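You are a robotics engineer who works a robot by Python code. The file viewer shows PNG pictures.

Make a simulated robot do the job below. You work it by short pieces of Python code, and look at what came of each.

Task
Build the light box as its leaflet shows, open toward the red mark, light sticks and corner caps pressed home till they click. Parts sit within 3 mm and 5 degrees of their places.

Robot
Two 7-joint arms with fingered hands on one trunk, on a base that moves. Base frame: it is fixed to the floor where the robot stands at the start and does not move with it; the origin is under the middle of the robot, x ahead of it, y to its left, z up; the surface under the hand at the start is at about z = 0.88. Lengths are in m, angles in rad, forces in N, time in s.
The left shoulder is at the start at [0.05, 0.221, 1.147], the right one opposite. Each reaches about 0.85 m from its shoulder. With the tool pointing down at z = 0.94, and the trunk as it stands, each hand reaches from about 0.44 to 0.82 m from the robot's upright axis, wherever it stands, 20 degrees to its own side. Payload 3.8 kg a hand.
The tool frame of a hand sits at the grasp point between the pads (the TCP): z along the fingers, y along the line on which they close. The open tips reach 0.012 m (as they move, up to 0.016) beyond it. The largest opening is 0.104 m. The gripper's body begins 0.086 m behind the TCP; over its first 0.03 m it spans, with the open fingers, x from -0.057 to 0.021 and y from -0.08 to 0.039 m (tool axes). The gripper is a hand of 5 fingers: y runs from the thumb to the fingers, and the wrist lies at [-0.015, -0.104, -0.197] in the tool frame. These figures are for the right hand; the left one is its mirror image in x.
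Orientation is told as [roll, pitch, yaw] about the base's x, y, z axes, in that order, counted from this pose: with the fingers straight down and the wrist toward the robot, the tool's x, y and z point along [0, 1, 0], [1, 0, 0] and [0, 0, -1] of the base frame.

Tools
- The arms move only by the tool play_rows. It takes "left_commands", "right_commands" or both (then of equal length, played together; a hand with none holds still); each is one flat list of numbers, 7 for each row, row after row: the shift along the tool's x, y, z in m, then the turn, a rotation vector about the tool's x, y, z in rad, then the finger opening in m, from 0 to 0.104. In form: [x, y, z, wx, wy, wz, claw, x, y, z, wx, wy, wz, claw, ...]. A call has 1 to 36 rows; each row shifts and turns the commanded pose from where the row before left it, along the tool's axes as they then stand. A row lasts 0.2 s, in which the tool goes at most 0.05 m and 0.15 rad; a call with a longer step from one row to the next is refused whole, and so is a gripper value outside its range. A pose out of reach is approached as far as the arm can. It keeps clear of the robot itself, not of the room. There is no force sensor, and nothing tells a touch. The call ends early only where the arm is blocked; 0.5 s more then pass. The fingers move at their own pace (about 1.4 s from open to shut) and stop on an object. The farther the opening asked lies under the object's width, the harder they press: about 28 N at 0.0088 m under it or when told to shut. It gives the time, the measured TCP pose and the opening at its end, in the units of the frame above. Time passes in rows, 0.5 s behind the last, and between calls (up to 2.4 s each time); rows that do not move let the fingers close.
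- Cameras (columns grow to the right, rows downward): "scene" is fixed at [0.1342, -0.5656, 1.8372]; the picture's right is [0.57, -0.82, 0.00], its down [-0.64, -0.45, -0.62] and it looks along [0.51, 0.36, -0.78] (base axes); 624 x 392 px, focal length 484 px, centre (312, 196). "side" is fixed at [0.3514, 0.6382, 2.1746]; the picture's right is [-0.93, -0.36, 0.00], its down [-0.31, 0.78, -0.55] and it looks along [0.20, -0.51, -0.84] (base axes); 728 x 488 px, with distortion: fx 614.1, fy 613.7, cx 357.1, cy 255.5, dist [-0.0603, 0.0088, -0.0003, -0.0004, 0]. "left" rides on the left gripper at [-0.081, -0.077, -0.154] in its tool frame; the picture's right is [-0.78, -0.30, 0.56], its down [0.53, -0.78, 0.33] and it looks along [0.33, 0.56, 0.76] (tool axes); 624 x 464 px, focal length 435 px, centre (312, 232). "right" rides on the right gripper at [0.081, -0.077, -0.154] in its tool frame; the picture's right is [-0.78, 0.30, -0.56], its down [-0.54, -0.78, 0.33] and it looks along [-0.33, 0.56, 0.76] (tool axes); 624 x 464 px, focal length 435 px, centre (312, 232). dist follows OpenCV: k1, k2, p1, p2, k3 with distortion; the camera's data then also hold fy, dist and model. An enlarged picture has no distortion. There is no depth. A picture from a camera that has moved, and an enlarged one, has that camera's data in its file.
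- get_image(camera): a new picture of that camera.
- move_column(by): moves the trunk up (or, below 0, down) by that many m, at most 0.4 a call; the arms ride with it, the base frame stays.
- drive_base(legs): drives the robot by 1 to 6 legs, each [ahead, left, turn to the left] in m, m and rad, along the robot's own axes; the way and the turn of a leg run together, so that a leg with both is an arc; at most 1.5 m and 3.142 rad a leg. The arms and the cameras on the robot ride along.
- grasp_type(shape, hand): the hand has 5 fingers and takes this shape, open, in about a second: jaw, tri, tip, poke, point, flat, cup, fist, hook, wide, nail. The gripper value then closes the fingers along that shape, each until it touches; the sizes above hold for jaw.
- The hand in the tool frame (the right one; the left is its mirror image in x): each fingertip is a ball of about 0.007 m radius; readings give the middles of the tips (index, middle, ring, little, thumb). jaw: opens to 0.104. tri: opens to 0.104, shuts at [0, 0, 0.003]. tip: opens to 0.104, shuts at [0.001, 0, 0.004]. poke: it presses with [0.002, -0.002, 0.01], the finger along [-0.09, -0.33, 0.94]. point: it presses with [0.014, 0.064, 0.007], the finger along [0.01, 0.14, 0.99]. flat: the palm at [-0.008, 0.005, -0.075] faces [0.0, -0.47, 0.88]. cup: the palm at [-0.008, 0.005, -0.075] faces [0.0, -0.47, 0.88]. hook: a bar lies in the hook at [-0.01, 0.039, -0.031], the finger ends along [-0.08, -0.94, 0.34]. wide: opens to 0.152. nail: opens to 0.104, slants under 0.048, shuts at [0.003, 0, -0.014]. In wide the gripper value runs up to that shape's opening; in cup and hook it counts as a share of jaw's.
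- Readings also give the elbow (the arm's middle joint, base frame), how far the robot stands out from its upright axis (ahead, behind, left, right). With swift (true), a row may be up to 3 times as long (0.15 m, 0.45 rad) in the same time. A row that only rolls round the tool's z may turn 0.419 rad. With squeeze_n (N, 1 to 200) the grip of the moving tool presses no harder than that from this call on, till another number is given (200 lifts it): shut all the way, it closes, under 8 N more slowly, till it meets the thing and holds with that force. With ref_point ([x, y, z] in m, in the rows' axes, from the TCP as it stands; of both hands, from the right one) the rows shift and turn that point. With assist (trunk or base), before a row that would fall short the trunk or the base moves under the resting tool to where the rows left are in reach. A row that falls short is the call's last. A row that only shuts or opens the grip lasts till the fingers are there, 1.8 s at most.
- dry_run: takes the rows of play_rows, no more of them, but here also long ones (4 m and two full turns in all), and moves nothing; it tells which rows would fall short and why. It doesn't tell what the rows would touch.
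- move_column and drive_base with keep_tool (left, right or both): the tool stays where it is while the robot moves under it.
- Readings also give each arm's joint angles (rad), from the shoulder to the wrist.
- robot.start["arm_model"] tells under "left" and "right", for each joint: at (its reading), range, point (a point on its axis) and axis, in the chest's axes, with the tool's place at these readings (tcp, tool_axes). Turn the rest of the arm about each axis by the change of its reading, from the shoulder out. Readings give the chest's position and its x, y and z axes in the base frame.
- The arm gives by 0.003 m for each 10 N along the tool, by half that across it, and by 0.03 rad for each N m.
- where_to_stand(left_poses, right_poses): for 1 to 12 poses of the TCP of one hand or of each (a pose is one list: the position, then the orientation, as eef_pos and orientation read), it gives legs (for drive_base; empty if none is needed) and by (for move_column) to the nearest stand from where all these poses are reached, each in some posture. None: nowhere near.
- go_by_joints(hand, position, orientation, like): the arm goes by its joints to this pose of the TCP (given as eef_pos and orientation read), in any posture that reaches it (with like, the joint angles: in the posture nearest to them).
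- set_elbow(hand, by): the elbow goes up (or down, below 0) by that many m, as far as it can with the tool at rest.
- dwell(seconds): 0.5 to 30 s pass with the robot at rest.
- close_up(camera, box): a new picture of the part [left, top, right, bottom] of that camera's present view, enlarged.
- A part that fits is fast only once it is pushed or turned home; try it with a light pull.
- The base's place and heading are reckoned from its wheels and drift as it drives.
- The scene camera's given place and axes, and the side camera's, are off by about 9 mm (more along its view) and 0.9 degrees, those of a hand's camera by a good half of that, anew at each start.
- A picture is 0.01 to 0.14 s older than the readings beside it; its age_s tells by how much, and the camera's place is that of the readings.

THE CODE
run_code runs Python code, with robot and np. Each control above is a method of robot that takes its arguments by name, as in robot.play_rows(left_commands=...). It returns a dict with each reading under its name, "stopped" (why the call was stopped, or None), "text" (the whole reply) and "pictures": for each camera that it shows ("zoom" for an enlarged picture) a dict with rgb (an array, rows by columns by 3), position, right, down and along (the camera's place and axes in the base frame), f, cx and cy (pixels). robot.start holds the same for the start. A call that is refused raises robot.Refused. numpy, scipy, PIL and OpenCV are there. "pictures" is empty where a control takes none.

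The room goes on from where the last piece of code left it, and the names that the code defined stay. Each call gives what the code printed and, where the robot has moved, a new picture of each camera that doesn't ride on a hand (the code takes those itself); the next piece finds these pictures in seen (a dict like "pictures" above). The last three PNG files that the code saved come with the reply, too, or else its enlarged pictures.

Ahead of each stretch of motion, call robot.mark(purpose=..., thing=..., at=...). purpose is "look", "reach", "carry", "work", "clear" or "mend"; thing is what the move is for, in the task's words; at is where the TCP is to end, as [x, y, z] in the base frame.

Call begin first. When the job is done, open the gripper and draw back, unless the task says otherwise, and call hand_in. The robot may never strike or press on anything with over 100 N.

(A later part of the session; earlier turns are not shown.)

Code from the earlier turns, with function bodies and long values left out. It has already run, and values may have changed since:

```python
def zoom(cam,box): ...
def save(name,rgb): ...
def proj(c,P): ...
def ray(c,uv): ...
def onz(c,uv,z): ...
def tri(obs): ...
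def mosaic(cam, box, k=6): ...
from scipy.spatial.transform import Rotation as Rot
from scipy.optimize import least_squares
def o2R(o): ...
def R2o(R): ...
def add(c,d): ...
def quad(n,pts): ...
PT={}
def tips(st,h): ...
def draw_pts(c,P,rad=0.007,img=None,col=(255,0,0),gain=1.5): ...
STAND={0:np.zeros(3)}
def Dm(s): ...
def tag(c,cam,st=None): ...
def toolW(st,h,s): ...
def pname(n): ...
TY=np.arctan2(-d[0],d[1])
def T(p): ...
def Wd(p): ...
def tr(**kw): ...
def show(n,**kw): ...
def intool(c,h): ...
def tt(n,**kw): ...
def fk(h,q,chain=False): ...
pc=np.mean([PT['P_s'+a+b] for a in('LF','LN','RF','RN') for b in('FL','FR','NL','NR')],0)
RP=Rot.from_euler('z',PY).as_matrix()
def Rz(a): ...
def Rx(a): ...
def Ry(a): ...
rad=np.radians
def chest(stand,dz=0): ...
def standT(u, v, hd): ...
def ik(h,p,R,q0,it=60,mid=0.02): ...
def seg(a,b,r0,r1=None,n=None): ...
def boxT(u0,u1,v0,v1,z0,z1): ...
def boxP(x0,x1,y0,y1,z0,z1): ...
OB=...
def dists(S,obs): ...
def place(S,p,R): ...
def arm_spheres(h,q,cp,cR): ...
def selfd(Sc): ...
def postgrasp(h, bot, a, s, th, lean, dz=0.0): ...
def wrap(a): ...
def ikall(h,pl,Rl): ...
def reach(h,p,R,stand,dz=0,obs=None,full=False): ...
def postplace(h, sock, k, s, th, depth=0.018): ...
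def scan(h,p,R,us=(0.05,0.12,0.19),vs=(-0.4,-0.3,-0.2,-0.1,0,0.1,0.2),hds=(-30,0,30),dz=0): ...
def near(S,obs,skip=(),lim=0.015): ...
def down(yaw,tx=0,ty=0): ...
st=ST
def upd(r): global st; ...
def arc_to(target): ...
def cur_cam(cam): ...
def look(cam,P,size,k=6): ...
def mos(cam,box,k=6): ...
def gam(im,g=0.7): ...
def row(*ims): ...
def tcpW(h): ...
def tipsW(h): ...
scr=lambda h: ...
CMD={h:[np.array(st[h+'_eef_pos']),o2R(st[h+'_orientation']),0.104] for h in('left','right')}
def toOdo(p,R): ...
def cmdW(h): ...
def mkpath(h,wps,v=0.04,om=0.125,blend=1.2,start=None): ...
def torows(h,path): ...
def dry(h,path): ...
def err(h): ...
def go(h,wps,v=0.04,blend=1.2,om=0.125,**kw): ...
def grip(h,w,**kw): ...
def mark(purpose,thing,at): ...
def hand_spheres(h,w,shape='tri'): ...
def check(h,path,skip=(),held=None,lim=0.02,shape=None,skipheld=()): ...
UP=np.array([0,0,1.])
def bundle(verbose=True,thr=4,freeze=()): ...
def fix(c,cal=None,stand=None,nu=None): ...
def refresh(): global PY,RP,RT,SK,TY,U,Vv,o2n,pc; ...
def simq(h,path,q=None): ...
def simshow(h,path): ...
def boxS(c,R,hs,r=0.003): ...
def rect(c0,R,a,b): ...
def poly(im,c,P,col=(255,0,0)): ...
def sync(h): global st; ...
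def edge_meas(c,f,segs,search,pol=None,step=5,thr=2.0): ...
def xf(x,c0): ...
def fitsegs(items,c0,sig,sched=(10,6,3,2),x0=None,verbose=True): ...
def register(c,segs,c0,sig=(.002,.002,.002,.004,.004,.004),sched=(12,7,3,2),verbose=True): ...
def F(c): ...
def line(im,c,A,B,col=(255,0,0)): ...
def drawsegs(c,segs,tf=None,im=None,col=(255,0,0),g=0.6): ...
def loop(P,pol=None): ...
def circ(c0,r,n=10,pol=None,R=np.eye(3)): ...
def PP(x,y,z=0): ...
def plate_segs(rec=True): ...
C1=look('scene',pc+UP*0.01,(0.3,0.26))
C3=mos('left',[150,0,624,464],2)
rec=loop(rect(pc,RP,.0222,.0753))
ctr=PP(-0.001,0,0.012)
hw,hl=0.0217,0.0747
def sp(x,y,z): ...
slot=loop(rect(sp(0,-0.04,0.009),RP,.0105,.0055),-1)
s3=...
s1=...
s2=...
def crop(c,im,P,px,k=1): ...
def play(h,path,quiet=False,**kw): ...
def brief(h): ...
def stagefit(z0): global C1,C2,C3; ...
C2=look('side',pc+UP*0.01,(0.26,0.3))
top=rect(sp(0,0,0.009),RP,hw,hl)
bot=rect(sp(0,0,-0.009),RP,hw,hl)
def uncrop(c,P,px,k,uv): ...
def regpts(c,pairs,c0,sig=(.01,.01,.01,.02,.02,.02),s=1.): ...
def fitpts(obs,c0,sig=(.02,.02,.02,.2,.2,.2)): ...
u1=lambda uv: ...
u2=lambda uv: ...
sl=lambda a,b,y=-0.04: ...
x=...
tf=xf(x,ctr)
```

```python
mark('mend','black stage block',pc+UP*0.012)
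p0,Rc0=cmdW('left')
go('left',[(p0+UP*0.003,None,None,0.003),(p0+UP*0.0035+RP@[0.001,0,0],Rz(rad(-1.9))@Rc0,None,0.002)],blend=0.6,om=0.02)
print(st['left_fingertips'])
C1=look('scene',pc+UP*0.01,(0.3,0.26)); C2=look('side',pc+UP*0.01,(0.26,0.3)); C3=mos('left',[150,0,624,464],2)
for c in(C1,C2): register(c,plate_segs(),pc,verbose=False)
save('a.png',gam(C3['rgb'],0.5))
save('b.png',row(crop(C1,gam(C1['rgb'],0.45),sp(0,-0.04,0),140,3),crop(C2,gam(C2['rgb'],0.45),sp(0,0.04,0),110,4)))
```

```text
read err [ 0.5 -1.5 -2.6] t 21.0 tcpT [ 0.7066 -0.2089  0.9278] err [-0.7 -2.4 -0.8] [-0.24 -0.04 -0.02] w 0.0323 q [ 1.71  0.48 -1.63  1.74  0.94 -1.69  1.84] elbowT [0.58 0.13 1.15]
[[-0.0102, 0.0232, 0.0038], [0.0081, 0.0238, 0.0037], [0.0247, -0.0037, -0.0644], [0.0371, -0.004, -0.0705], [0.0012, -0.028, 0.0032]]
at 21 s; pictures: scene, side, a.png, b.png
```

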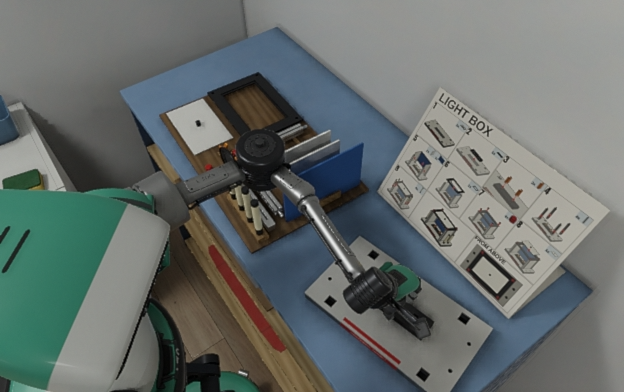

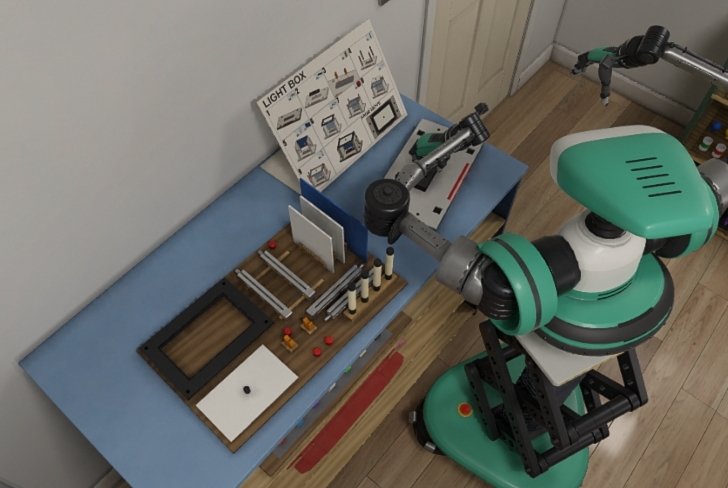

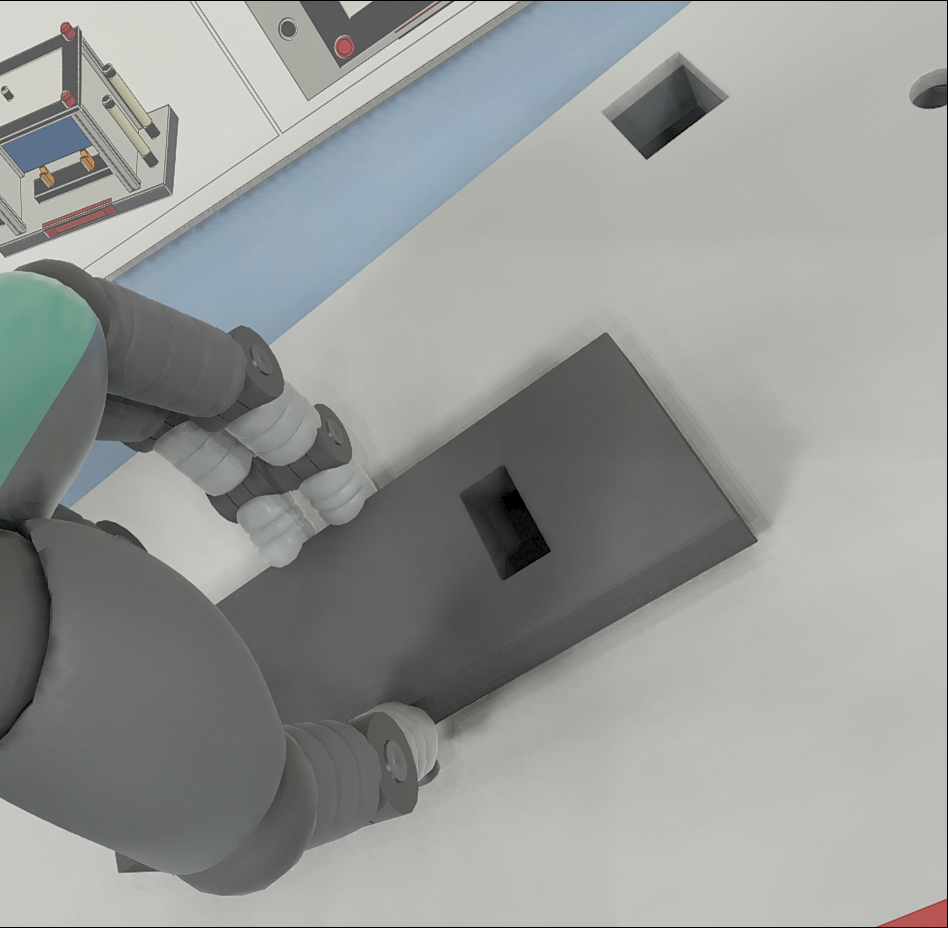

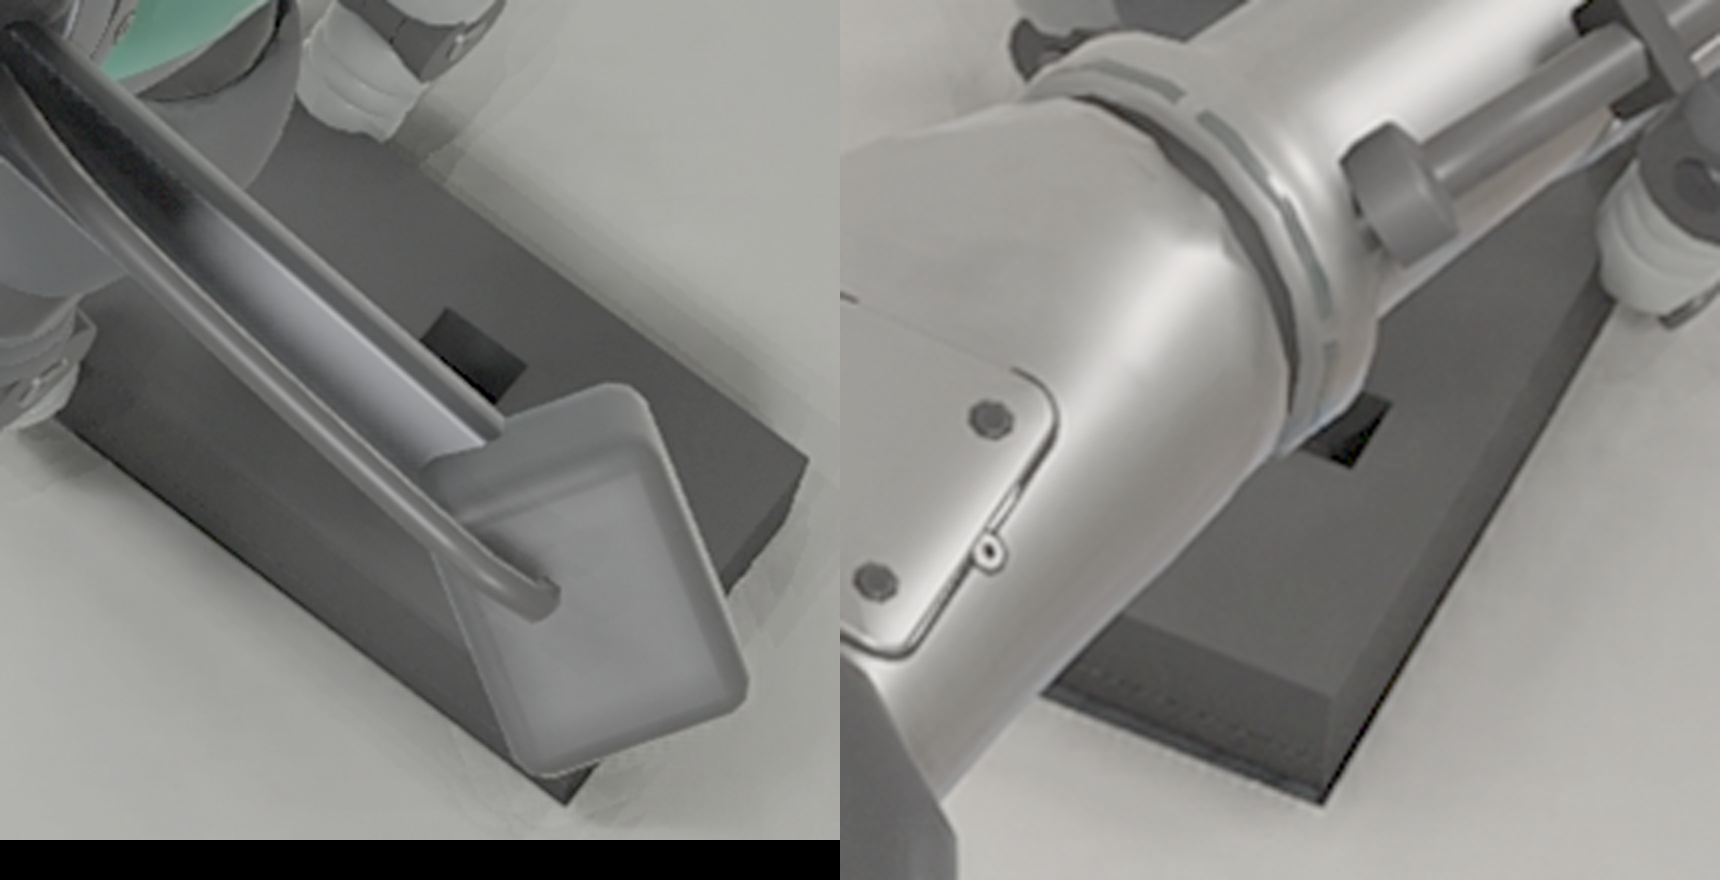

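```python
regpts(C3,[(PP(.035,-.15),(935,89)),(PP(-.0821,-.06),(935,903))][:1]+list(zip([PP(.0851,-.1049),PP(.0851,-.1251),PP(.0649,-.1251),PP(.0649,-.1049)],[(602,110),(679,52),(728,97),(647,159)])),tcpW('left')[0],sig=(.002,.002,.002,.005,.005,.005))
x=fitpts([(C3,sp(hw,-hl,.009),(607,332)),(C3,sl(1,-1),(505,464)),(C3,sl(1,1),(460,494)),(C3,sl(-1,1),(503,580)),(C3,sl(-1,-1),(551,551)),
 (C1,sp(hw,-hl,.009),u1((808,459))),(C1,sl(1,1),u1((444,307))),(C1,sl(1,-1),u1((526,364))),(C2,sp(-hw,hl,.009),u2((1333-840,696))),(C2,sl(-1,1,.04),u2((1353-840,469))),(C2,sl(-1,-1,.04),u2((1391-840,399)))],ctr)
tf=xf(x,ctr); print('stage centre in plate frame',((tf(ctr)-pc)@RP*1000).round(2),np.degrees(x[3:]@RP).round(2))
```

```text
cam is off by [-2.5  1.3  0.3] [-0.09  0.07  0.2 ] res [ 0.7 -0.1  0.9  1.1 -1.4 -0.4 -0.3  0.1  0.1 -0.6]
res [ 0.3  0.9 -0.  -1.7 -0.3 -1.3 -1.   1.   0.9 -0.5 -1.1  0.5 -0.1 -0.7 -0.1  0.6 -0.2 -0.   0.1  0.7  1.3  0.7] sd [0.28 0.14 0.31 0.38 0.89 0.18]
stage centre in plate frame [-1.83 -0.51 10.82] [-1.91  1.78 -1.24]
at 21 s; pictures: none, as the robot has not moved
```

```python
def visible(c,segs,h='left',extra=None,n=8):
    """splits segs and drops the pieces hidden behind the hand/arm model"""
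    p,R=toolW(c['st'],h,STAND[c['stand']]); Rd,t=Dm(STAND[c['stand']])
    S=place(hand_spheres(h,c['st'][h+'_grip_width'],c['st'][h+'_shape']),p,R)
    if c['cam']!=h: S=np.vstack([S,arm_spheres(h,c['st'][h+'_joint angles'],Rd@c['st']['chest position']+t,Rd@np.array(c['st']['chest axes']).T)[0]])
    if extra is not None: S=np.vstack([S,extra])
    o=F(c)['position']; S=S[np.linalg.norm(S[:,:3]-o,axis=1)>S[:,3]+0.03]; out=[]
    for g in segs:
        A,B=np.asarray(g[0]),np.asarray(g[1]); m=int(np.clip(np.linalg.norm(B-A)/0.012,1,30))
        for i in range(m):
            a,b=A+(B-A)*i/m,A+(B-A)*(i+1)/m; ok=True
            for q in(a,b):
                d=q-o; L=np.linalg.norm(d); d/=L; tt_=np.clip((S[:,:3]-o)@d,0,L)
                if (np.linalg.norm(o+tt_[:,None]*d-S[:,:3],axis=1)<S[:,3]+0.002).any() or d@F(c)['along']<0.3: ok=False
            if ok: out.append((a,b)+tuple(g[2:]))
    return out
C3.pop('_f',None); vs=visible(C3,plate_segs())
x=register(C3,vs,tcpW('left')[0],sig=(.005,.005,.005,.003,.003,.003),sched=(25,15,8,4,2))
x=fitpts([(C3,sp(hw,-hl,.009),(607,332)),(C3,sl(1,-1),(505,464)),(C3,sl(1,1),(460,494)),(C3,sl(-1,1),(503,580)),(C3,sl(-1,-1),(551,551)),(C3,sp(-hw,-hl,.009),(737,512)),
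 (C1,sp(hw,-hl,.009),u1((808,459))),(C1,sl(1,1),u1((444,307))),(C1,sl(1,-1),u1((526,364))),(C2,sp(-hw,hl,.009),u2((1333-840,696))),(C2,sl(-1,1,.04),u2((1353-840,469))),(C2,sl(-1,-1,.04),u2((1391-840,399)))],ctr)
tf=xf(x,ctr); print('stage centre in plate frame',((tf(ctr)-pc)@RP*1000).round(2),np.degrees(x[3:]@RP).round(2))
save('a.png',drawsegs(C3,loop(top)+slot+loop(bot)[2:3],tf,im=drawsegs(C3,rec+vs,col=(0,200,0),g=0.5)))
m=np.mean(scr('left'),0)
save('b.png',row(*[crop(c,draw_pts(c,scr('left'),0.002,img=gam(c['rgb'],0.5)),m,90,3) for c in(C1,C2)]))
```

```text
fit [-0.9  -0.    3.72] [ 0.1  0.  -0.1] sd [0.23 0.2  0.3  0.12 0.14 0.12] [(179, 0.05)]
res [-0.7  1.8 -0.5  0.5 -1.   1.8 -0.9  3.3  1.3  0.6 -0.7 -0.9  3.5 -0.2  4.4 -0.2  4.6  0.7  0.2 -1.  -0.8  0.4 -0.   0.4] sd [0.25 0.13 0.3  0.36 0.62 0.16]
stage centre in plate frame [-0.52 -1.47  8.72] [-1.52  3.45 -0.28]
at 21 s; pictures: a.png, b.png
```

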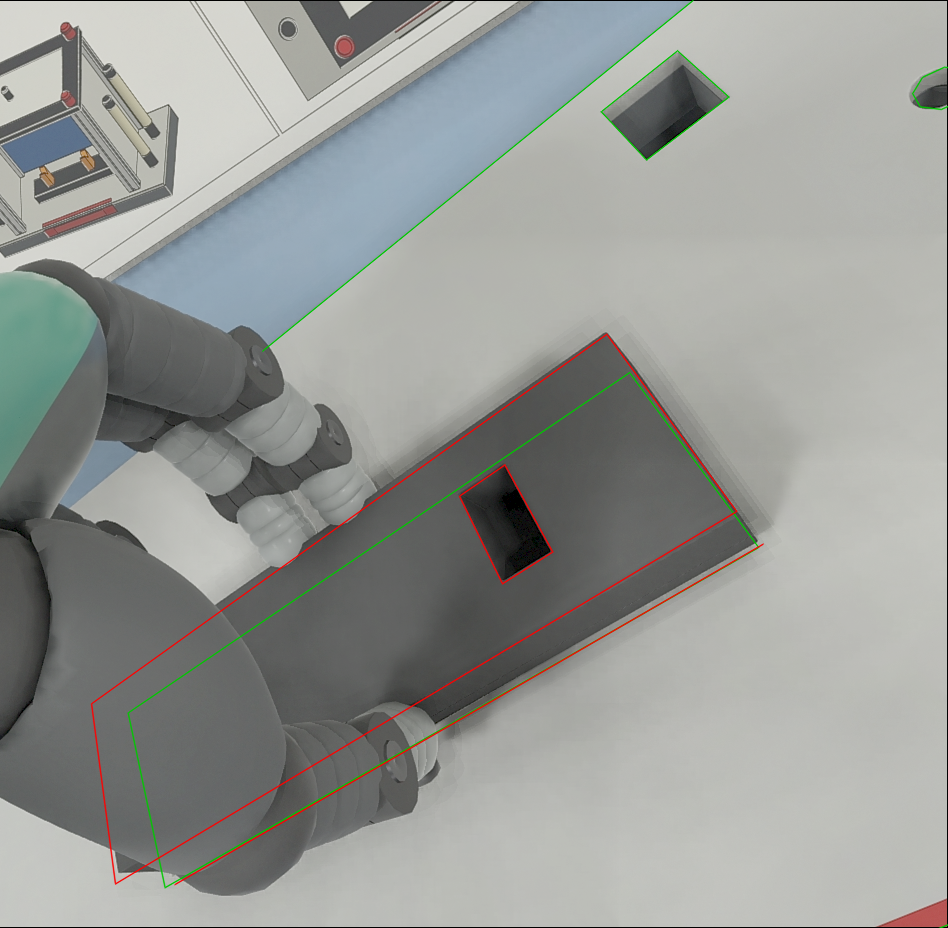

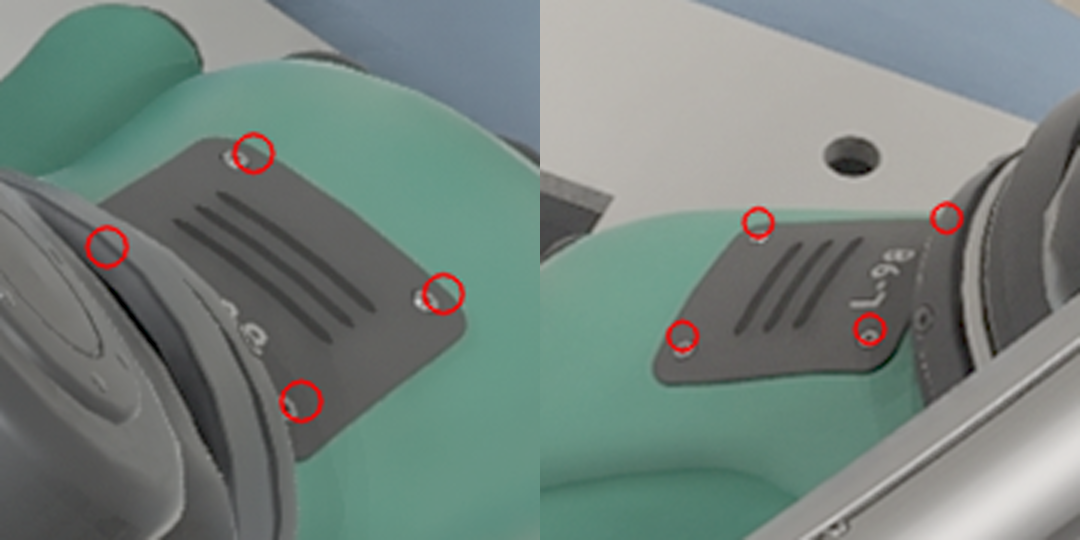

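```python
def regpts(c,pairs,c0,lines=(),sig=(.01,.01,.01,.004,.004,.004),s=1.):
    f=fix(c); P=np.array([p for p,_ in pairs]); uv=np.array([u for _,u in pairs],float)
    def res(x):
        tf=xf(x,c0); r=list((proj(f,tf(P))-uv).ravel())
        for A,B,u in lines:
            a,b=proj(f,tf([A,B])); d=(b-a)/np.linalg.norm(b-a); r.append(d[0]*(u[1]-a[1])-d[1]*(u[0]-a[0]))
        return np.r_[np.array(r)/s,x/sig]
    so=least_squares(res,np.zeros(6),x_scale=sig); x=so.x
    print('cam is off by',(-x[:3]*1000).round(1),np.degrees(-x[3:]).round(2),'res',so.fun[:-6].round(1))
    Ri=Rot.from_rotvec(x[3:]).as_matrix().T; f['position']=c0+Ri@(f['position']-c0-x[:3])
    for a in('right','down','along'): f[a]=Ri@f[a]
    c['_f']=f; return x
regpts(C3,[(PP(.035,-.15),(935,89))]+list(zip([PP(.0851,-.1049),PP(.0851,-.1251),PP(.0649,-.1251),PP(.0649,-.1049)],[(602,110),(679,52),(728,97),(647,159)])),tcpW('left')[0],
   lines=[(PT['P_redFL'],PT['P_redFR'],(878,927)),(PT['P_redFL'],PT['P_redFR'],(947,898)),(PT['P_FL'],PT['P_FR'],(690,2)),(PT['P_FL'],PT['P_FR'],(300,320)),(PT['P_FL'],PT['P_FR'],(90,488))])
x=fitpts([(C3,sp(hw,-hl,.009),(607,332)),(C3,sl(1,-1),(505,464)),(C3,sl(1,1),(460,494)),(C3,sl(-1,1),(503,580)),(C3,sl(-1,-1),(551,551)),(C3,sp(-hw,-hl,.009),(737,512)),
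 (C1,sp(hw,-hl,.009),u1((808,459))),(C1,sl(1,1),u1((444,307))),(C1,sl(1,-1),u1((526,364))),(C2,sp(-hw,hl,.009),u2((1333-840,696))),(C2,sl(-1,1,.04),u2((1353-840,469))),(C2,sl(-1,-1,.04),u2((1391-840,399)))],ctr)
tf=xf(x,ctr); print('stage centre in plate frame',((tf(ctr)-pc)@RP*1000).round(2),np.degrees(x[3:]@RP).round(2))
save('a.png',drawsegs(C3,loop(top)+slot+loop(bot)[2:3],tf,im=drawsegs(C3,rec+vs,col=(0,200,0),g=0.5)))
print((tri([(F(C3),(607,332)),(F(C1),u1((808,459)))])[0]-pc)@RP*1000,(tri([(F(C3),(505,464)),(F(C1),u1((526,364)))])[0]-pc)@RP*1000,(tri([(F(C3),(117,852)),(F(C2),u2((493,696)))])[0]-pc)@RP*1000)
```

```text
cam is off by [-1.8  1.  -1. ] [-0.24  0.09  0.22] res [ 1.8 -0.   0.1  0.9 -1.8 -0.8 -0.5 -0.1 -0.6 -0.6  1.  -0.6 -1.2  0.6 -1. ]
res [ 0.1  0.8 -0.1 -1.7 -0.5 -1.  -0.7  1.1  1.3 -0.7 -1.9  1.1  0.   0.7  1.  -0.1  1.   1.1  0.5 -0.3  0.4  0.7  1.5  0.7] sd [0.26 0.13 0.3  0.37 0.66 0.16]
stage centre in plate frame [-1.61 -0.82 10.21] [-1.68  1.97 -0.91]
[ 19.0288 -75.5647  21.3581] [ 11.2504 -45.0148  14.681 ] [-19.5753  73.7528  17.2998]
at 21 s; pictures: a.png
```

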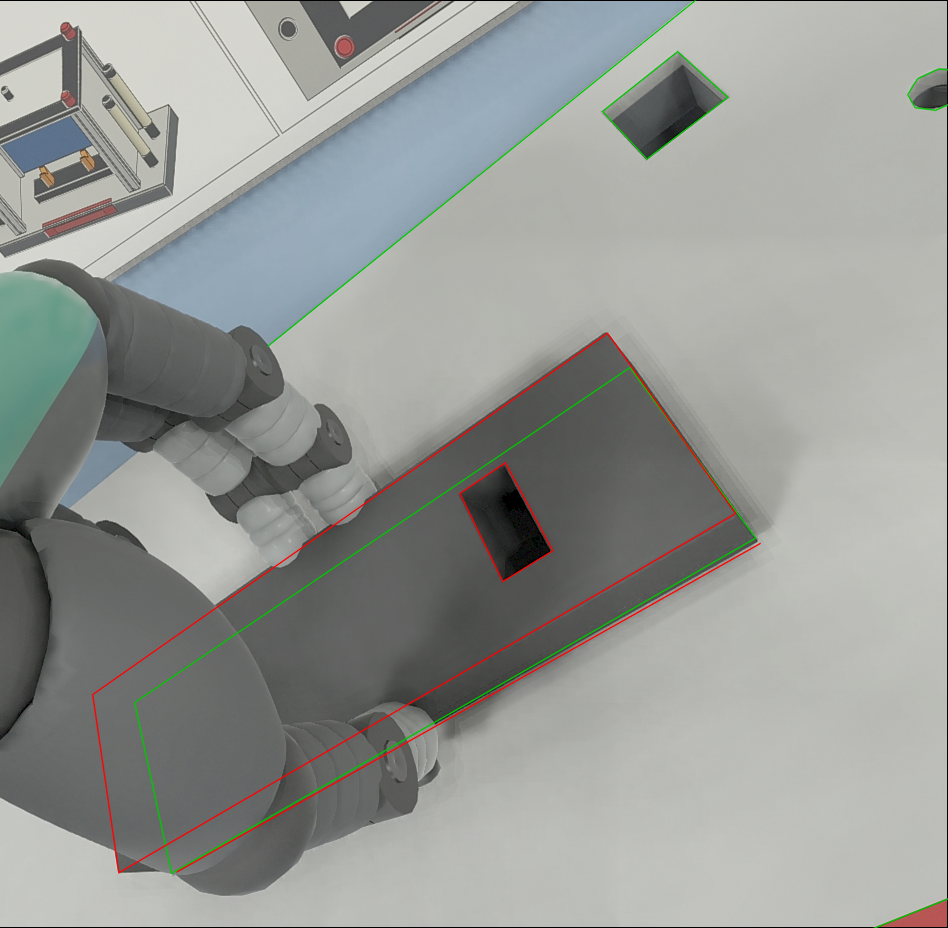

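```python
mark('carry','black stage block',pc+UP*0.012)
p0,Rc0=cmdW('left'); p1=p0+RP@[0.0011,0.0005,0]
go('left',[(p1,Rz(rad(0.5))@Rc0,None,0.002),(p1-UP*0.0055,None,None,0.002)],blend=0.6,om=0.02)
C1=look('scene',pc+UP*0.01,(0.3,0.26)); C2=look('side',pc+UP*0.01,(0.26,0.3)); C3=mos('left',[150,0,624,464],2)
for c in(C1,C2): register(c,plate_segs(),pc,verbose=False)
save('b.png',row(crop(C1,gam(C1['rgb'],0.45),sp(0,-0.04,0),140,2),crop(C2,gam(C2['rgb'],0.45),sp(0,0.04,0),110,2.5),gam(C3['rgb'],0.5)[250:850,250:850]))
```

```text
read err [ 1.6 -2.1  0.6] t 22.2 tcpT [ 0.7083 -0.2086  0.9242] err [-0.2 -3.1  1.1] [-0.42 -0.24  0.15] w 0.0324 q [ 1.7   0.48 -1.64  1.74  0.93 -1.69  1.85] elbowT [0.58 0.12 1.14]
at 22 s; pictures: scene, side, b.png
```

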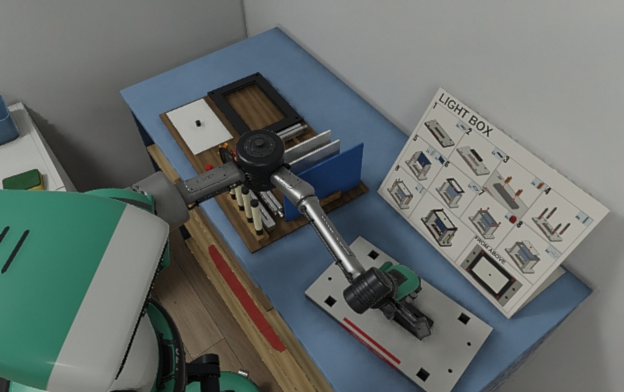

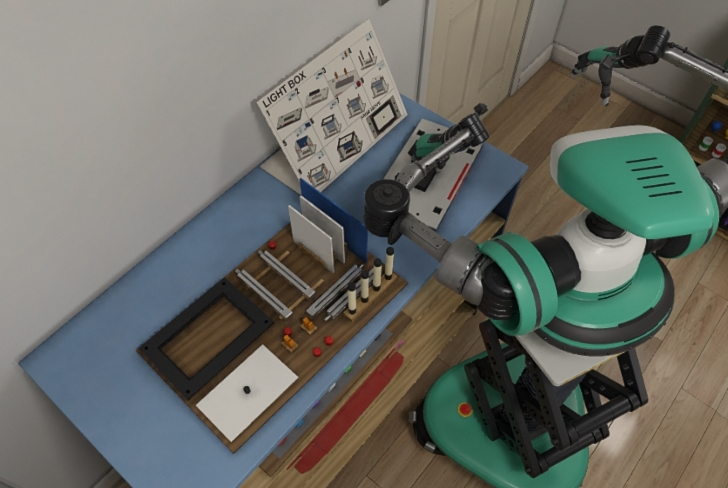

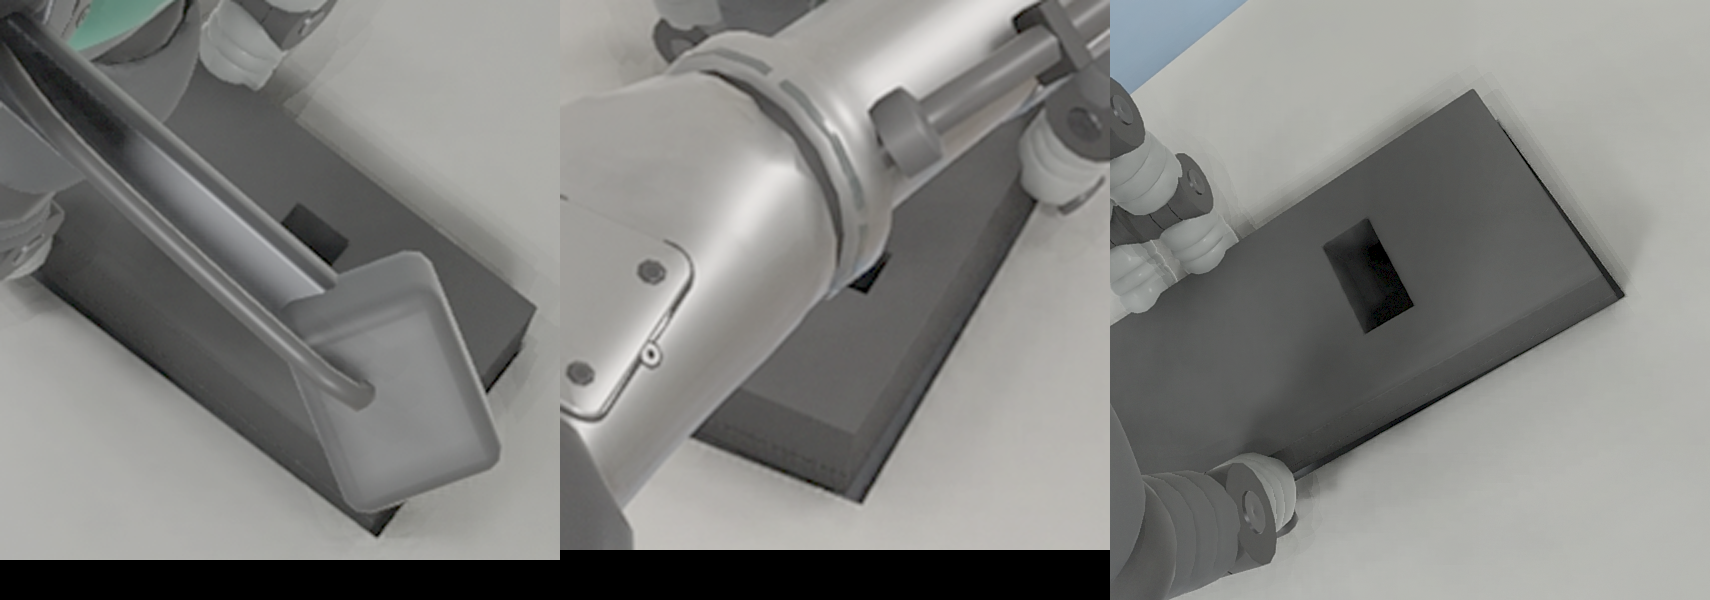

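```python
def plate_reg(c,h='left',extra=None,sig=(.004,.004,.004,.003,.003,.003),verbose=True):
    """registration with a coarse search first"""
    c.pop('_f',None); vs=visible(c,plate_segs(),h,extra); best=None; f=fix(c); c0=toolW(c['st'],h,STAND[c['stand']])[0]
    for x0 in ([0,0,0],[2,0,0],[-2,0,0],[0,2,0],[0,-2,0],[0,0,2.5],[0,0,-2.5],[2,-2,2],[-2,2,-2],[2,-2,-2],[-2,2,2]):
        x=fitsegs([(c,vs)],c0,sig,(20,10,5,2),x0=np.r_[np.array(x0)/1000,0,0,0],verbose=False); tf=xf(x,c0)
        ms=edge_meas(c,f,[(tf(g[0]),tf(g[1]),(tf(g[2][0]),g[2][1])) for g in vs],1.5,thr=4)
        if best is None or len(ms)>best[0]: best=(len(ms),x)
    x=best[1]; Ri=Rot.from_rotvec(x[3:]).as_matrix().T; f['position']=c0+Ri@(f['position']-c0-x[:3])
    for a in('right','down','along'): f[a]=Ri@f[a]
    c['_f']=f
    if verbose: print('cam is off by',(-x[:3]*1000).round(1),np.degrees(-x[3:]).round(2),best[0])
    return vs
vs=plate_reg(C3)
u1=lambda uv:uncrop(C1,sp(0,-0.04,0),140,2,uv); u2=lambda uv:uncrop(C2,sp(0,0.04,0),110,2.5,uv)
x=fitpts([(C3,sp(hw,-hl,.009),(614,339)),(C3,sl(1,-1),(508,468)),(C3,sl(1,1),(463,497)),(C3,sl(-1,1),(505,584)),(C3,sl(-1,-1),(554,555)),(C3,sp(-hw,-hl,.009),(745,520)),
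 (C1,sp(hw,-hl,.009),u1((536,307))),(C1,sl(1,1),u1((297,203))),(C1,sl(1,-1),u1((350,240))),(C2,sp(-hw,hl,.009),u2((293,432))),(C2,sl(-1,1,.04),u2((308,293)))],ctr)
tf=xf(x,ctr); print('stage centre in plate frame',((tf(ctr)-pc)@RP*1000).round(2),np.degrees(x[3:]@RP).round(2))
print('tips in plate frame',((tipsW('left')-pc)@RP*1000).round(1))
save('a.png',drawsegs(C3,loop(top)+slot+loop(bot)[2:3],tf,im=drawsegs(C3,rec+vs,col=(0,200,0),g=0.5)))
Z1=mos('left',[430,240,534,317],6); Z2=mos('left',[330,320,434,397],6); save('b.png',row(gam(Z1['rgb'],0.45),gam(Z2['rgb'],0.45)))
```

```text
cam is off by [ 0.8  0.8 -1.9] [ 0.06  0.02 -0.02] 180
res [-0.6  1.   0.6 -0.3 -1.   0.8 -0.6  2.5  1.7  1.1 -3.6  0.5  3.6  0.2  3.8 -0.1  4.5  1.8  1.6 -0.9 -0.1  0.5] sd [0.28 0.12 0.33 0.36 0.66 0.16]
stage centre in plate frame [ 1.06 -0.7   7.21] [ 0.08  2.75 -0.56]
tips in plate frame [[ 27.1 -13.2  11.7]
 [ 28.1   5.1  11.7]
 [  0.6  22.8  79.5]
 [  0.6  35.2  85.5]
 [-23.8  -0.7  12. ]]
at 22 s; pictures: a.png, b.png
```

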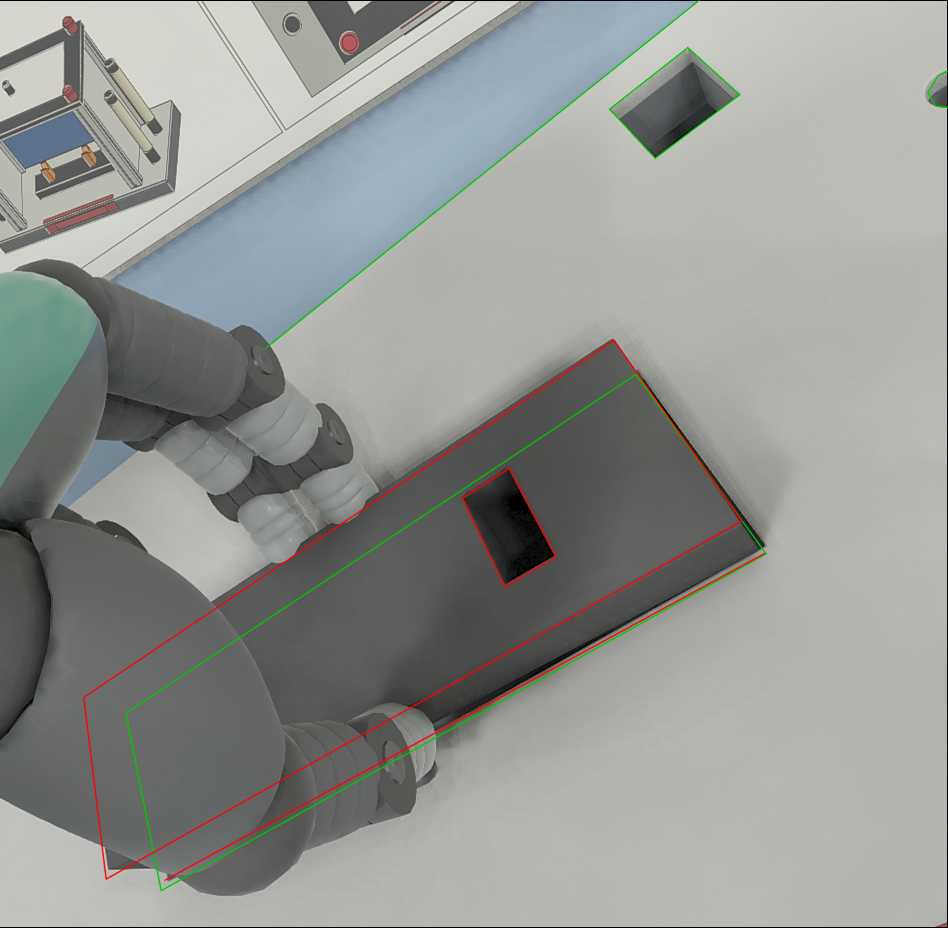

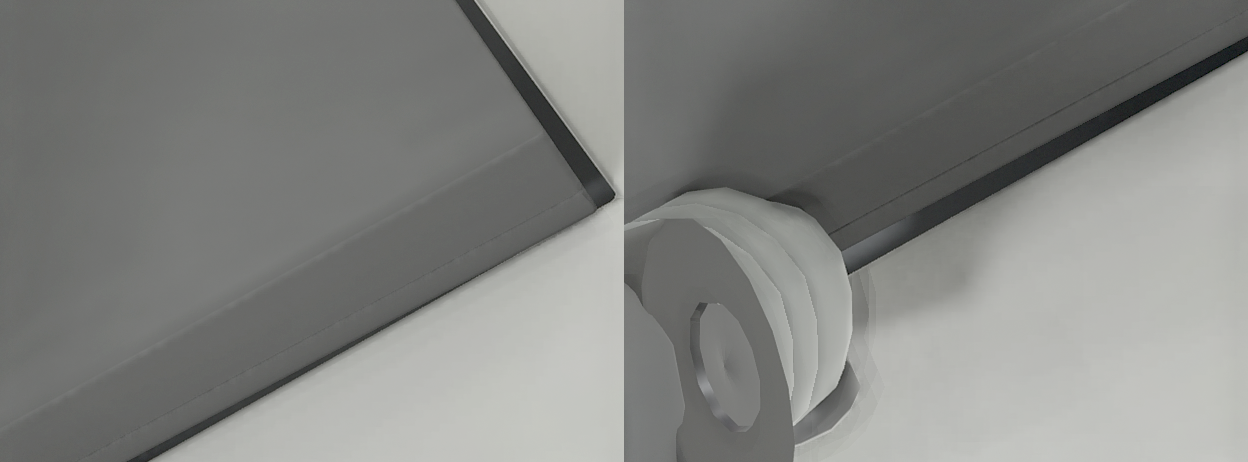

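```python
mark('mend','black stage block',pc+UP*0.012)
p0,Rc0=cmdW('left'); p1=p0+UP*0.0015; p2=p1+RP@[-0.0016,-0.0008,0]
go('left',[(p1,None,None,0.002),(p2,Rz(rad(0.8))@Rc0,None,0.001),(p2,None,None)],blend=0.6,om=0.01)
def stage_views():
    global C1,C2,C3
    C1=look('scene',pc+UP*0.01,(0.3,0.26)); C2=look('side',pc+UP*0.01,(0.26,0.3)); C3=mos('left',[150,0,624,464],2)
    for c in(C1,C2): register(c,plate_segs(),pc,verbose=False)
    save('b.png',row(crop(C1,gam(C1['rgb'],0.45),sp(0,-0.04,0),140,2),crop(C2,gam(C2['rgb'],0.45),sp(0,0.04,0),110,2.5),gam(C3['rgb'],0.5)[250:850,250:850]))
stage_views()
```

```text
read err [ 2.9  0.2 -1.8] t 23.3 tcpT [ 0.7074 -0.2084  0.9225] err [ 0.8 -2.  -2.1] [ 0.01 -0.18  0.08] w 0.0323 q [ 1.7   0.48 -1.64  1.73  0.93 -1.71  1.86] elbowT [0.58 0.12 1.14]
at 23 s; pictures: scene, side, b.png
```

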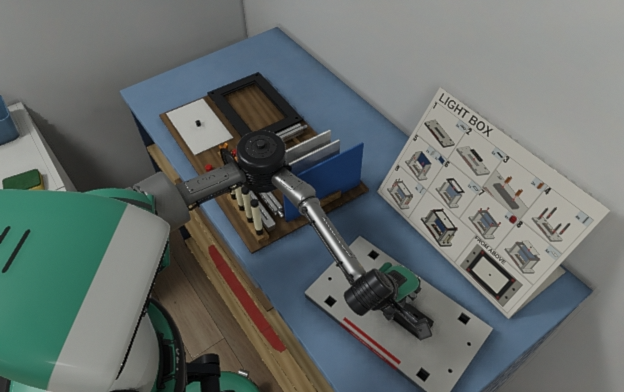

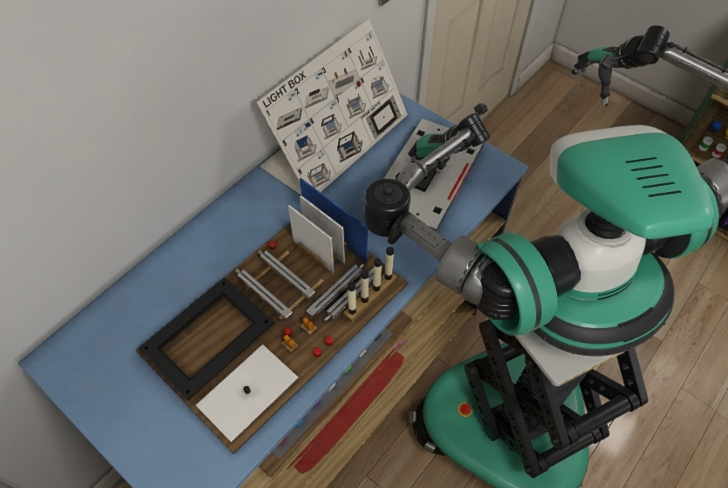

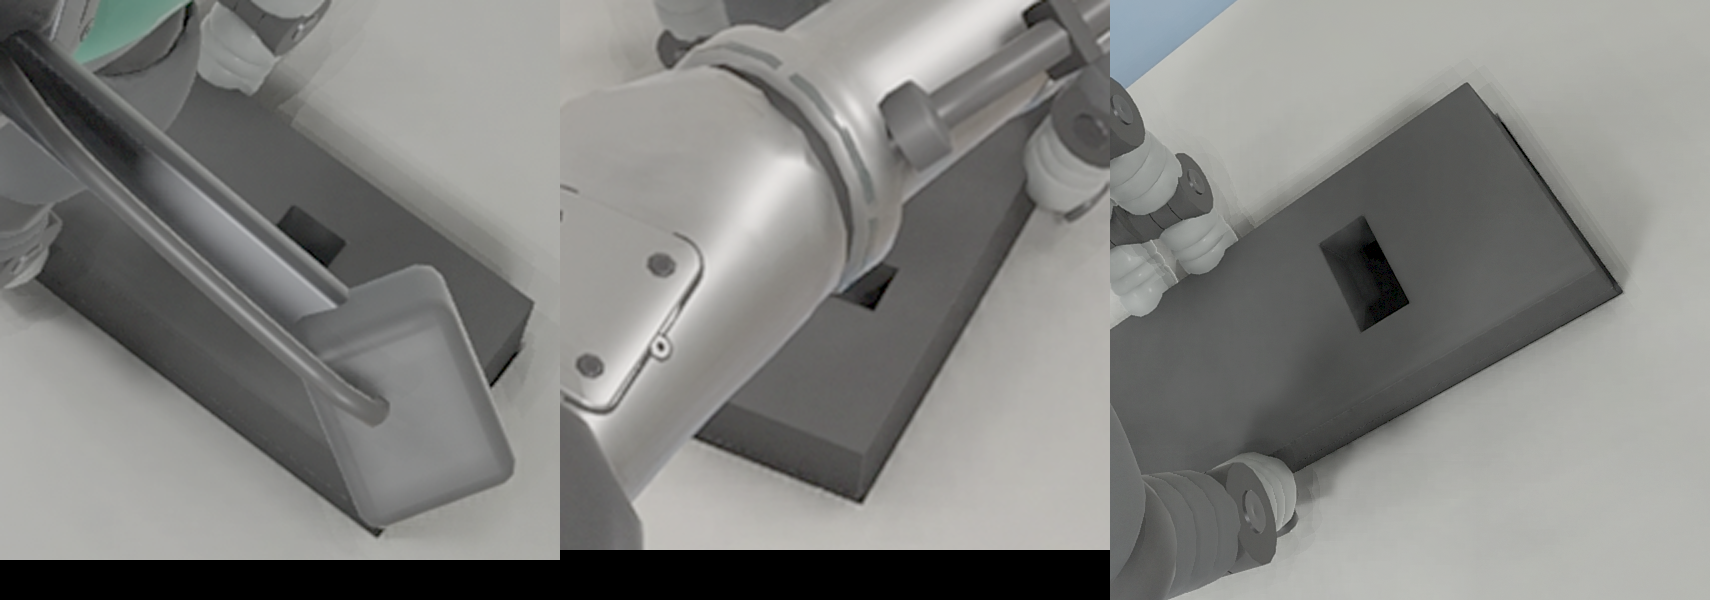

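```python
mark('clear','black stage block',pc+UP*0.012)
grip('left',0.056)
stage_views()
```

```text
read err [ 0.1 -1.1 -2.9] t 24.8 tcpT [ 0.706  -0.2077  0.9224] err [-0.3 -0.8 -2.1] [ 0.08 -0.15 -0.11] w 0.0558 q [ 1.7   0.48 -1.63  1.73  0.93 -1.71  1.86] elbowT [0.58 0.12 1.14]
at 25 s; pictures: scene, side, b.png
```

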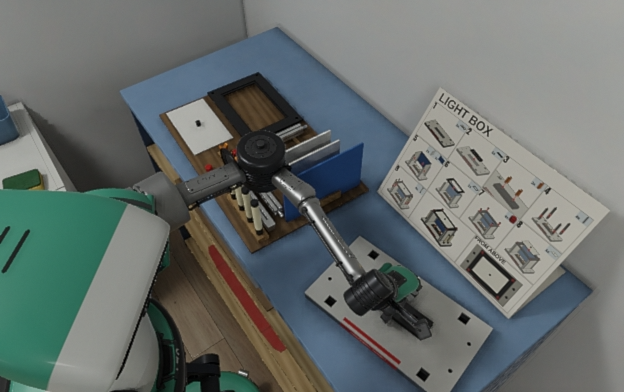

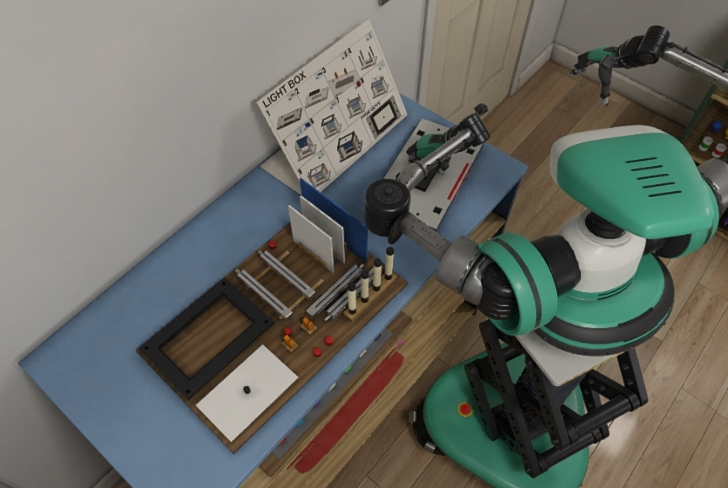

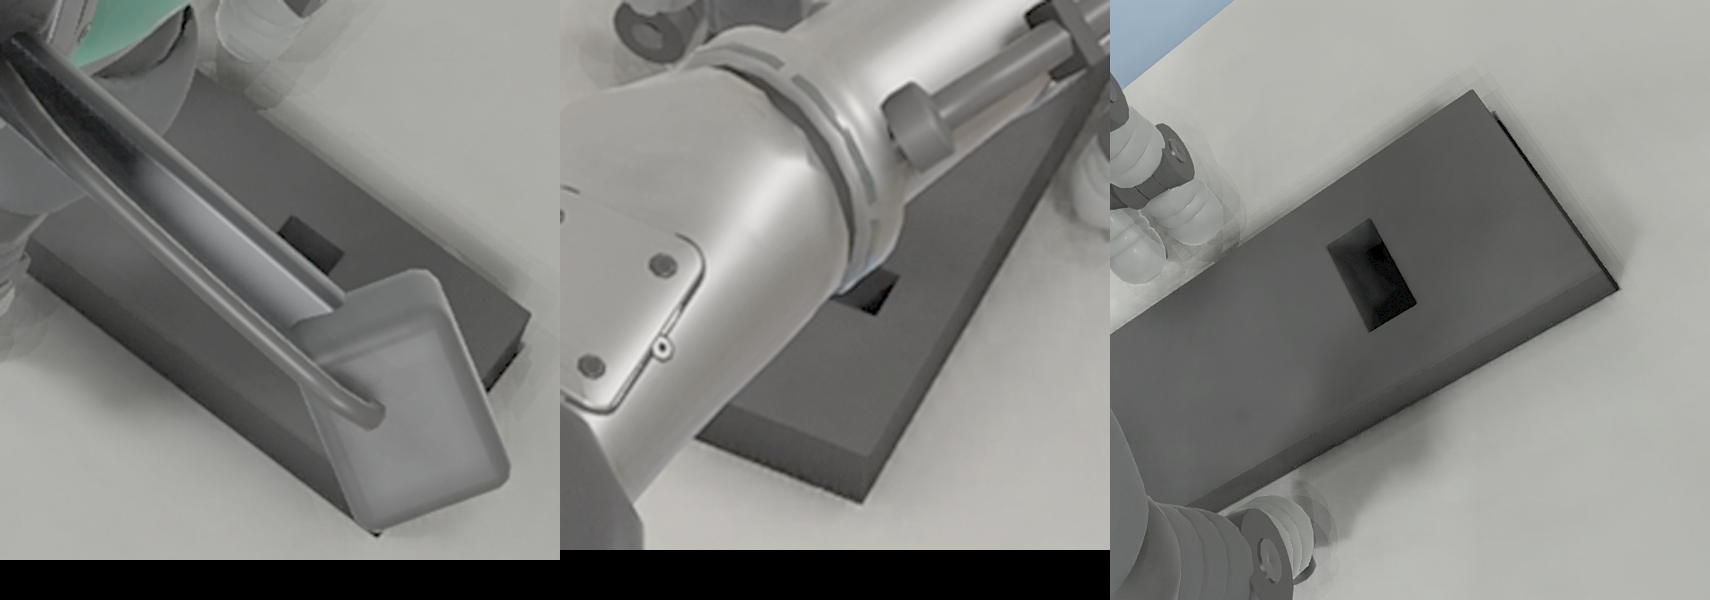

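```python
CMD['left'][0]=CMD['left'][0]+[0,-0.0013,-0.0018]
for n,kw in dict(cr1fl=dict(HL0=(560,895),MS=(952,1003)),cr1fr=dict(HL0=(590,889),MS=(972,988)),cr1nl=dict(HL0=(561,960),MS=(986,1036),MT=(414,513)),cr2fl=dict(HL0=(761,844),MS=(1067,897)),cr2fr=dict(HL0=(796,836),MS=(1087,882)),cr2nl=dict(HL0=(766,910),MS=(1101,929))).items(): show(n,**kw)
OB['stage']=boxP(-.022,.022,-.075,.075,0,.0125)
del OB['frame']
fc=np.mean([PT[k] for k in('fA','fB','fC','fD')],0); fT=T(fc); print('frame centre',fT)
for n,(a,b,c_,d) in dict(frN=(-.088,-.058,-.128,.128),frF=(.058,.088,-.128,.128),frL=(-.088,.088,.098,.128),frR=(-.088,.088,-.128,-.098)).items(): OB[n]=boxT(fT[0]+a,fT[0]+b,fT[1]+c_,fT[1]+d,0.89,fT[2])
RC=down(TY-np.pi/2); gC=Wd([0.6135,0.4005,0.9185])
p0,Rc0=cmdW('left')
path=mkpath('left',[(p0+UP*0.07,Rc0,0.056),(Wd([0.70,-0.06,1.10]),down(TY-0.3),0.05),(Wd([0.66,0.28,1.11]),down(TY-1.35),0.045),(gC+UP*0.10,RC,0.04)],v=0.045)
check('left',path); simshow('left',path); dry('left',path)
```

```text
cr1fl [0.6227 0.4047 0.9281] [0.1 0.1]
cr1fr [0.6221 0.3953 0.9279] [0.3 0.3]
cr1nl [0.6033 0.4052 0.928 ] [0.4 0.5 0.7]
cr2fl [0.6229 0.3449 0.9275] [0. 0.]
cr2fr [0.6223 0.3352 0.9274] [0.3 0.3]
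cr2nl [0.6047 0.3452 0.9263] [0.2 0.2]
frame centre [0.7646 0.5155 0.9073]
21 rows; near: {'stage': (3.3, 0), 'plate': (7.0, 0)}
sim: err 0.0001 arm near {} end q [ 1.88  1.93 -1.46  1.34  2.11 -1.92 -1.61] margins [1.03 0.63 0.94 0.37 0.72 0.09 1.15] elbow end [0.327 0.399 1.137]
21 rows: every row is in reach
left fingertips at the last pose, as now bent (base frame): [[0.689, 0.133, 1.016], [0.704, 0.127, 1.016], [0.735, 0.16, 1.076], [0.746, 0.157, 1.083], [0.721, 0.196, 1.017]]
at 25 s; pictures: scene, side
```

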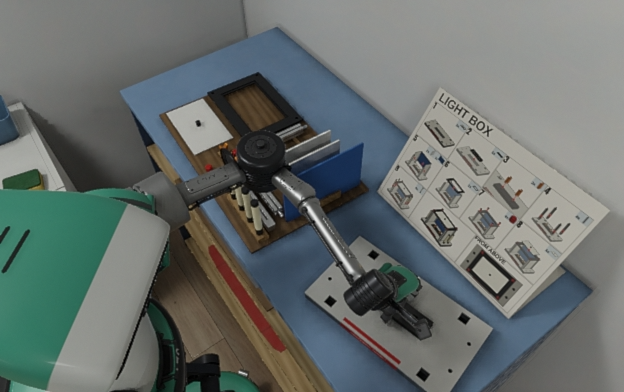

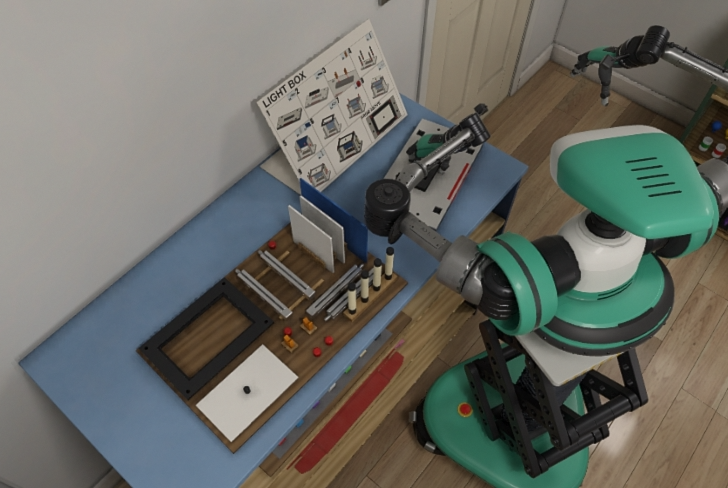

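```python
path=mkpath('left',[(p0+UP*0.07,Rc0,0.06),(Wd([0.70,-0.06,1.10]),down(TY-0.3),0.075),(Wd([0.66,0.28,1.11]),down(TY-1.35),0.095),(gC+UP*0.10,RC,0.1)],v=0.045)
mark('reach','orange cradle (leaflet step 3)',gC)
play('left',path)
def shape(h,s):
    upd(robot.grasp_type(shape=s,hand=h)); CMD[h][2]=0.104; print(st[h+'_grip_width'],st[h+'_fingertips'])
shape('left','tip')
C1=look('scene',pc+UP*0.01,(0.3,0.26)); C2=look('side',pc+UP*0.01,(0.26,0.3))
for c in(C1,C2): register(c,plate_segs(),pc)
ctr=PP(0,0,0.0035); top=rect(sp(0,0,0.009),RP,hw,hl); slots=loop(rect(sp(0,-0.04,0.009),RP,.0105,.0055),-1)+loop(rect(sp(0,0.04,0.009),RP,.0105,.0055),-1)
lt=loop(top,-1)
x=fitsegs([(C1,lt[:2]+slots),(C2,lt[:2]+slots)],ctr,[.003,.003,.003,.03,.03,.03],sched=(5,3,2)); tf=xf(x,ctr)
print('stage top centre',((tf(sp(0,0,.009))-pc)@RP*1000).round(2),np.degrees(x[3:]@RP).round(2))
SLOT={'R':tf(sp(0,-.04,.009)),'L':tf(sp(0,.04,.009))}
save('a.png',row(crop(C1,drawsegs(C1,lt+slots,tf,g=0.45),ctr,(260,200),2),crop(C2,drawsegs(C2,lt+slots,tf,g=0.45),ctr,160,2.5)))
```

```text
read err [ 2.7  0.8 -0.5] t 29.5 tcpT [0.6132 0.4014 1.0183] err [ 0.   0.9 -0.2] [0.09 0.31 0.13] w 0.0967 q [ 1.84  1.93 -1.42  1.33  2.13 -1.92 -1.61] elbowT [0.31 0.4  1.14]
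0.0972 [[-0.0014, 0.0578, 0.0021], [0.0093, -0.0035, -0.0459], [0.026, -0.0066, -0.0561], [0.0362, -0.0079, -0.0624], [-0.0002, -0.0589, 0.0008]]
fit [-0.16  0.11  0.53] [-0.02 -0.1   0.01] sd [0.21 0.09 0.45 0.1  0.09 0.05] [(292, 0.4)]
fit [0.34 0.94 1.31] [ 0.06 -0.05  0.03] sd [0.15 0.75 0.88 0.06 0.08 0.04] [(334, 0.27)]
fit [-0.15  0.29  0.26] [-0.03  0.19 -0.04] sd [0.1  0.1  0.17 0.18 0.52 0.12] [(107, 0.37), (106, 0.28)]
stage top centre [-0.15  0.28 12.76] [-0.05  0.18 -0.04]
at 34 s; pictures: scene, side, a.png
```

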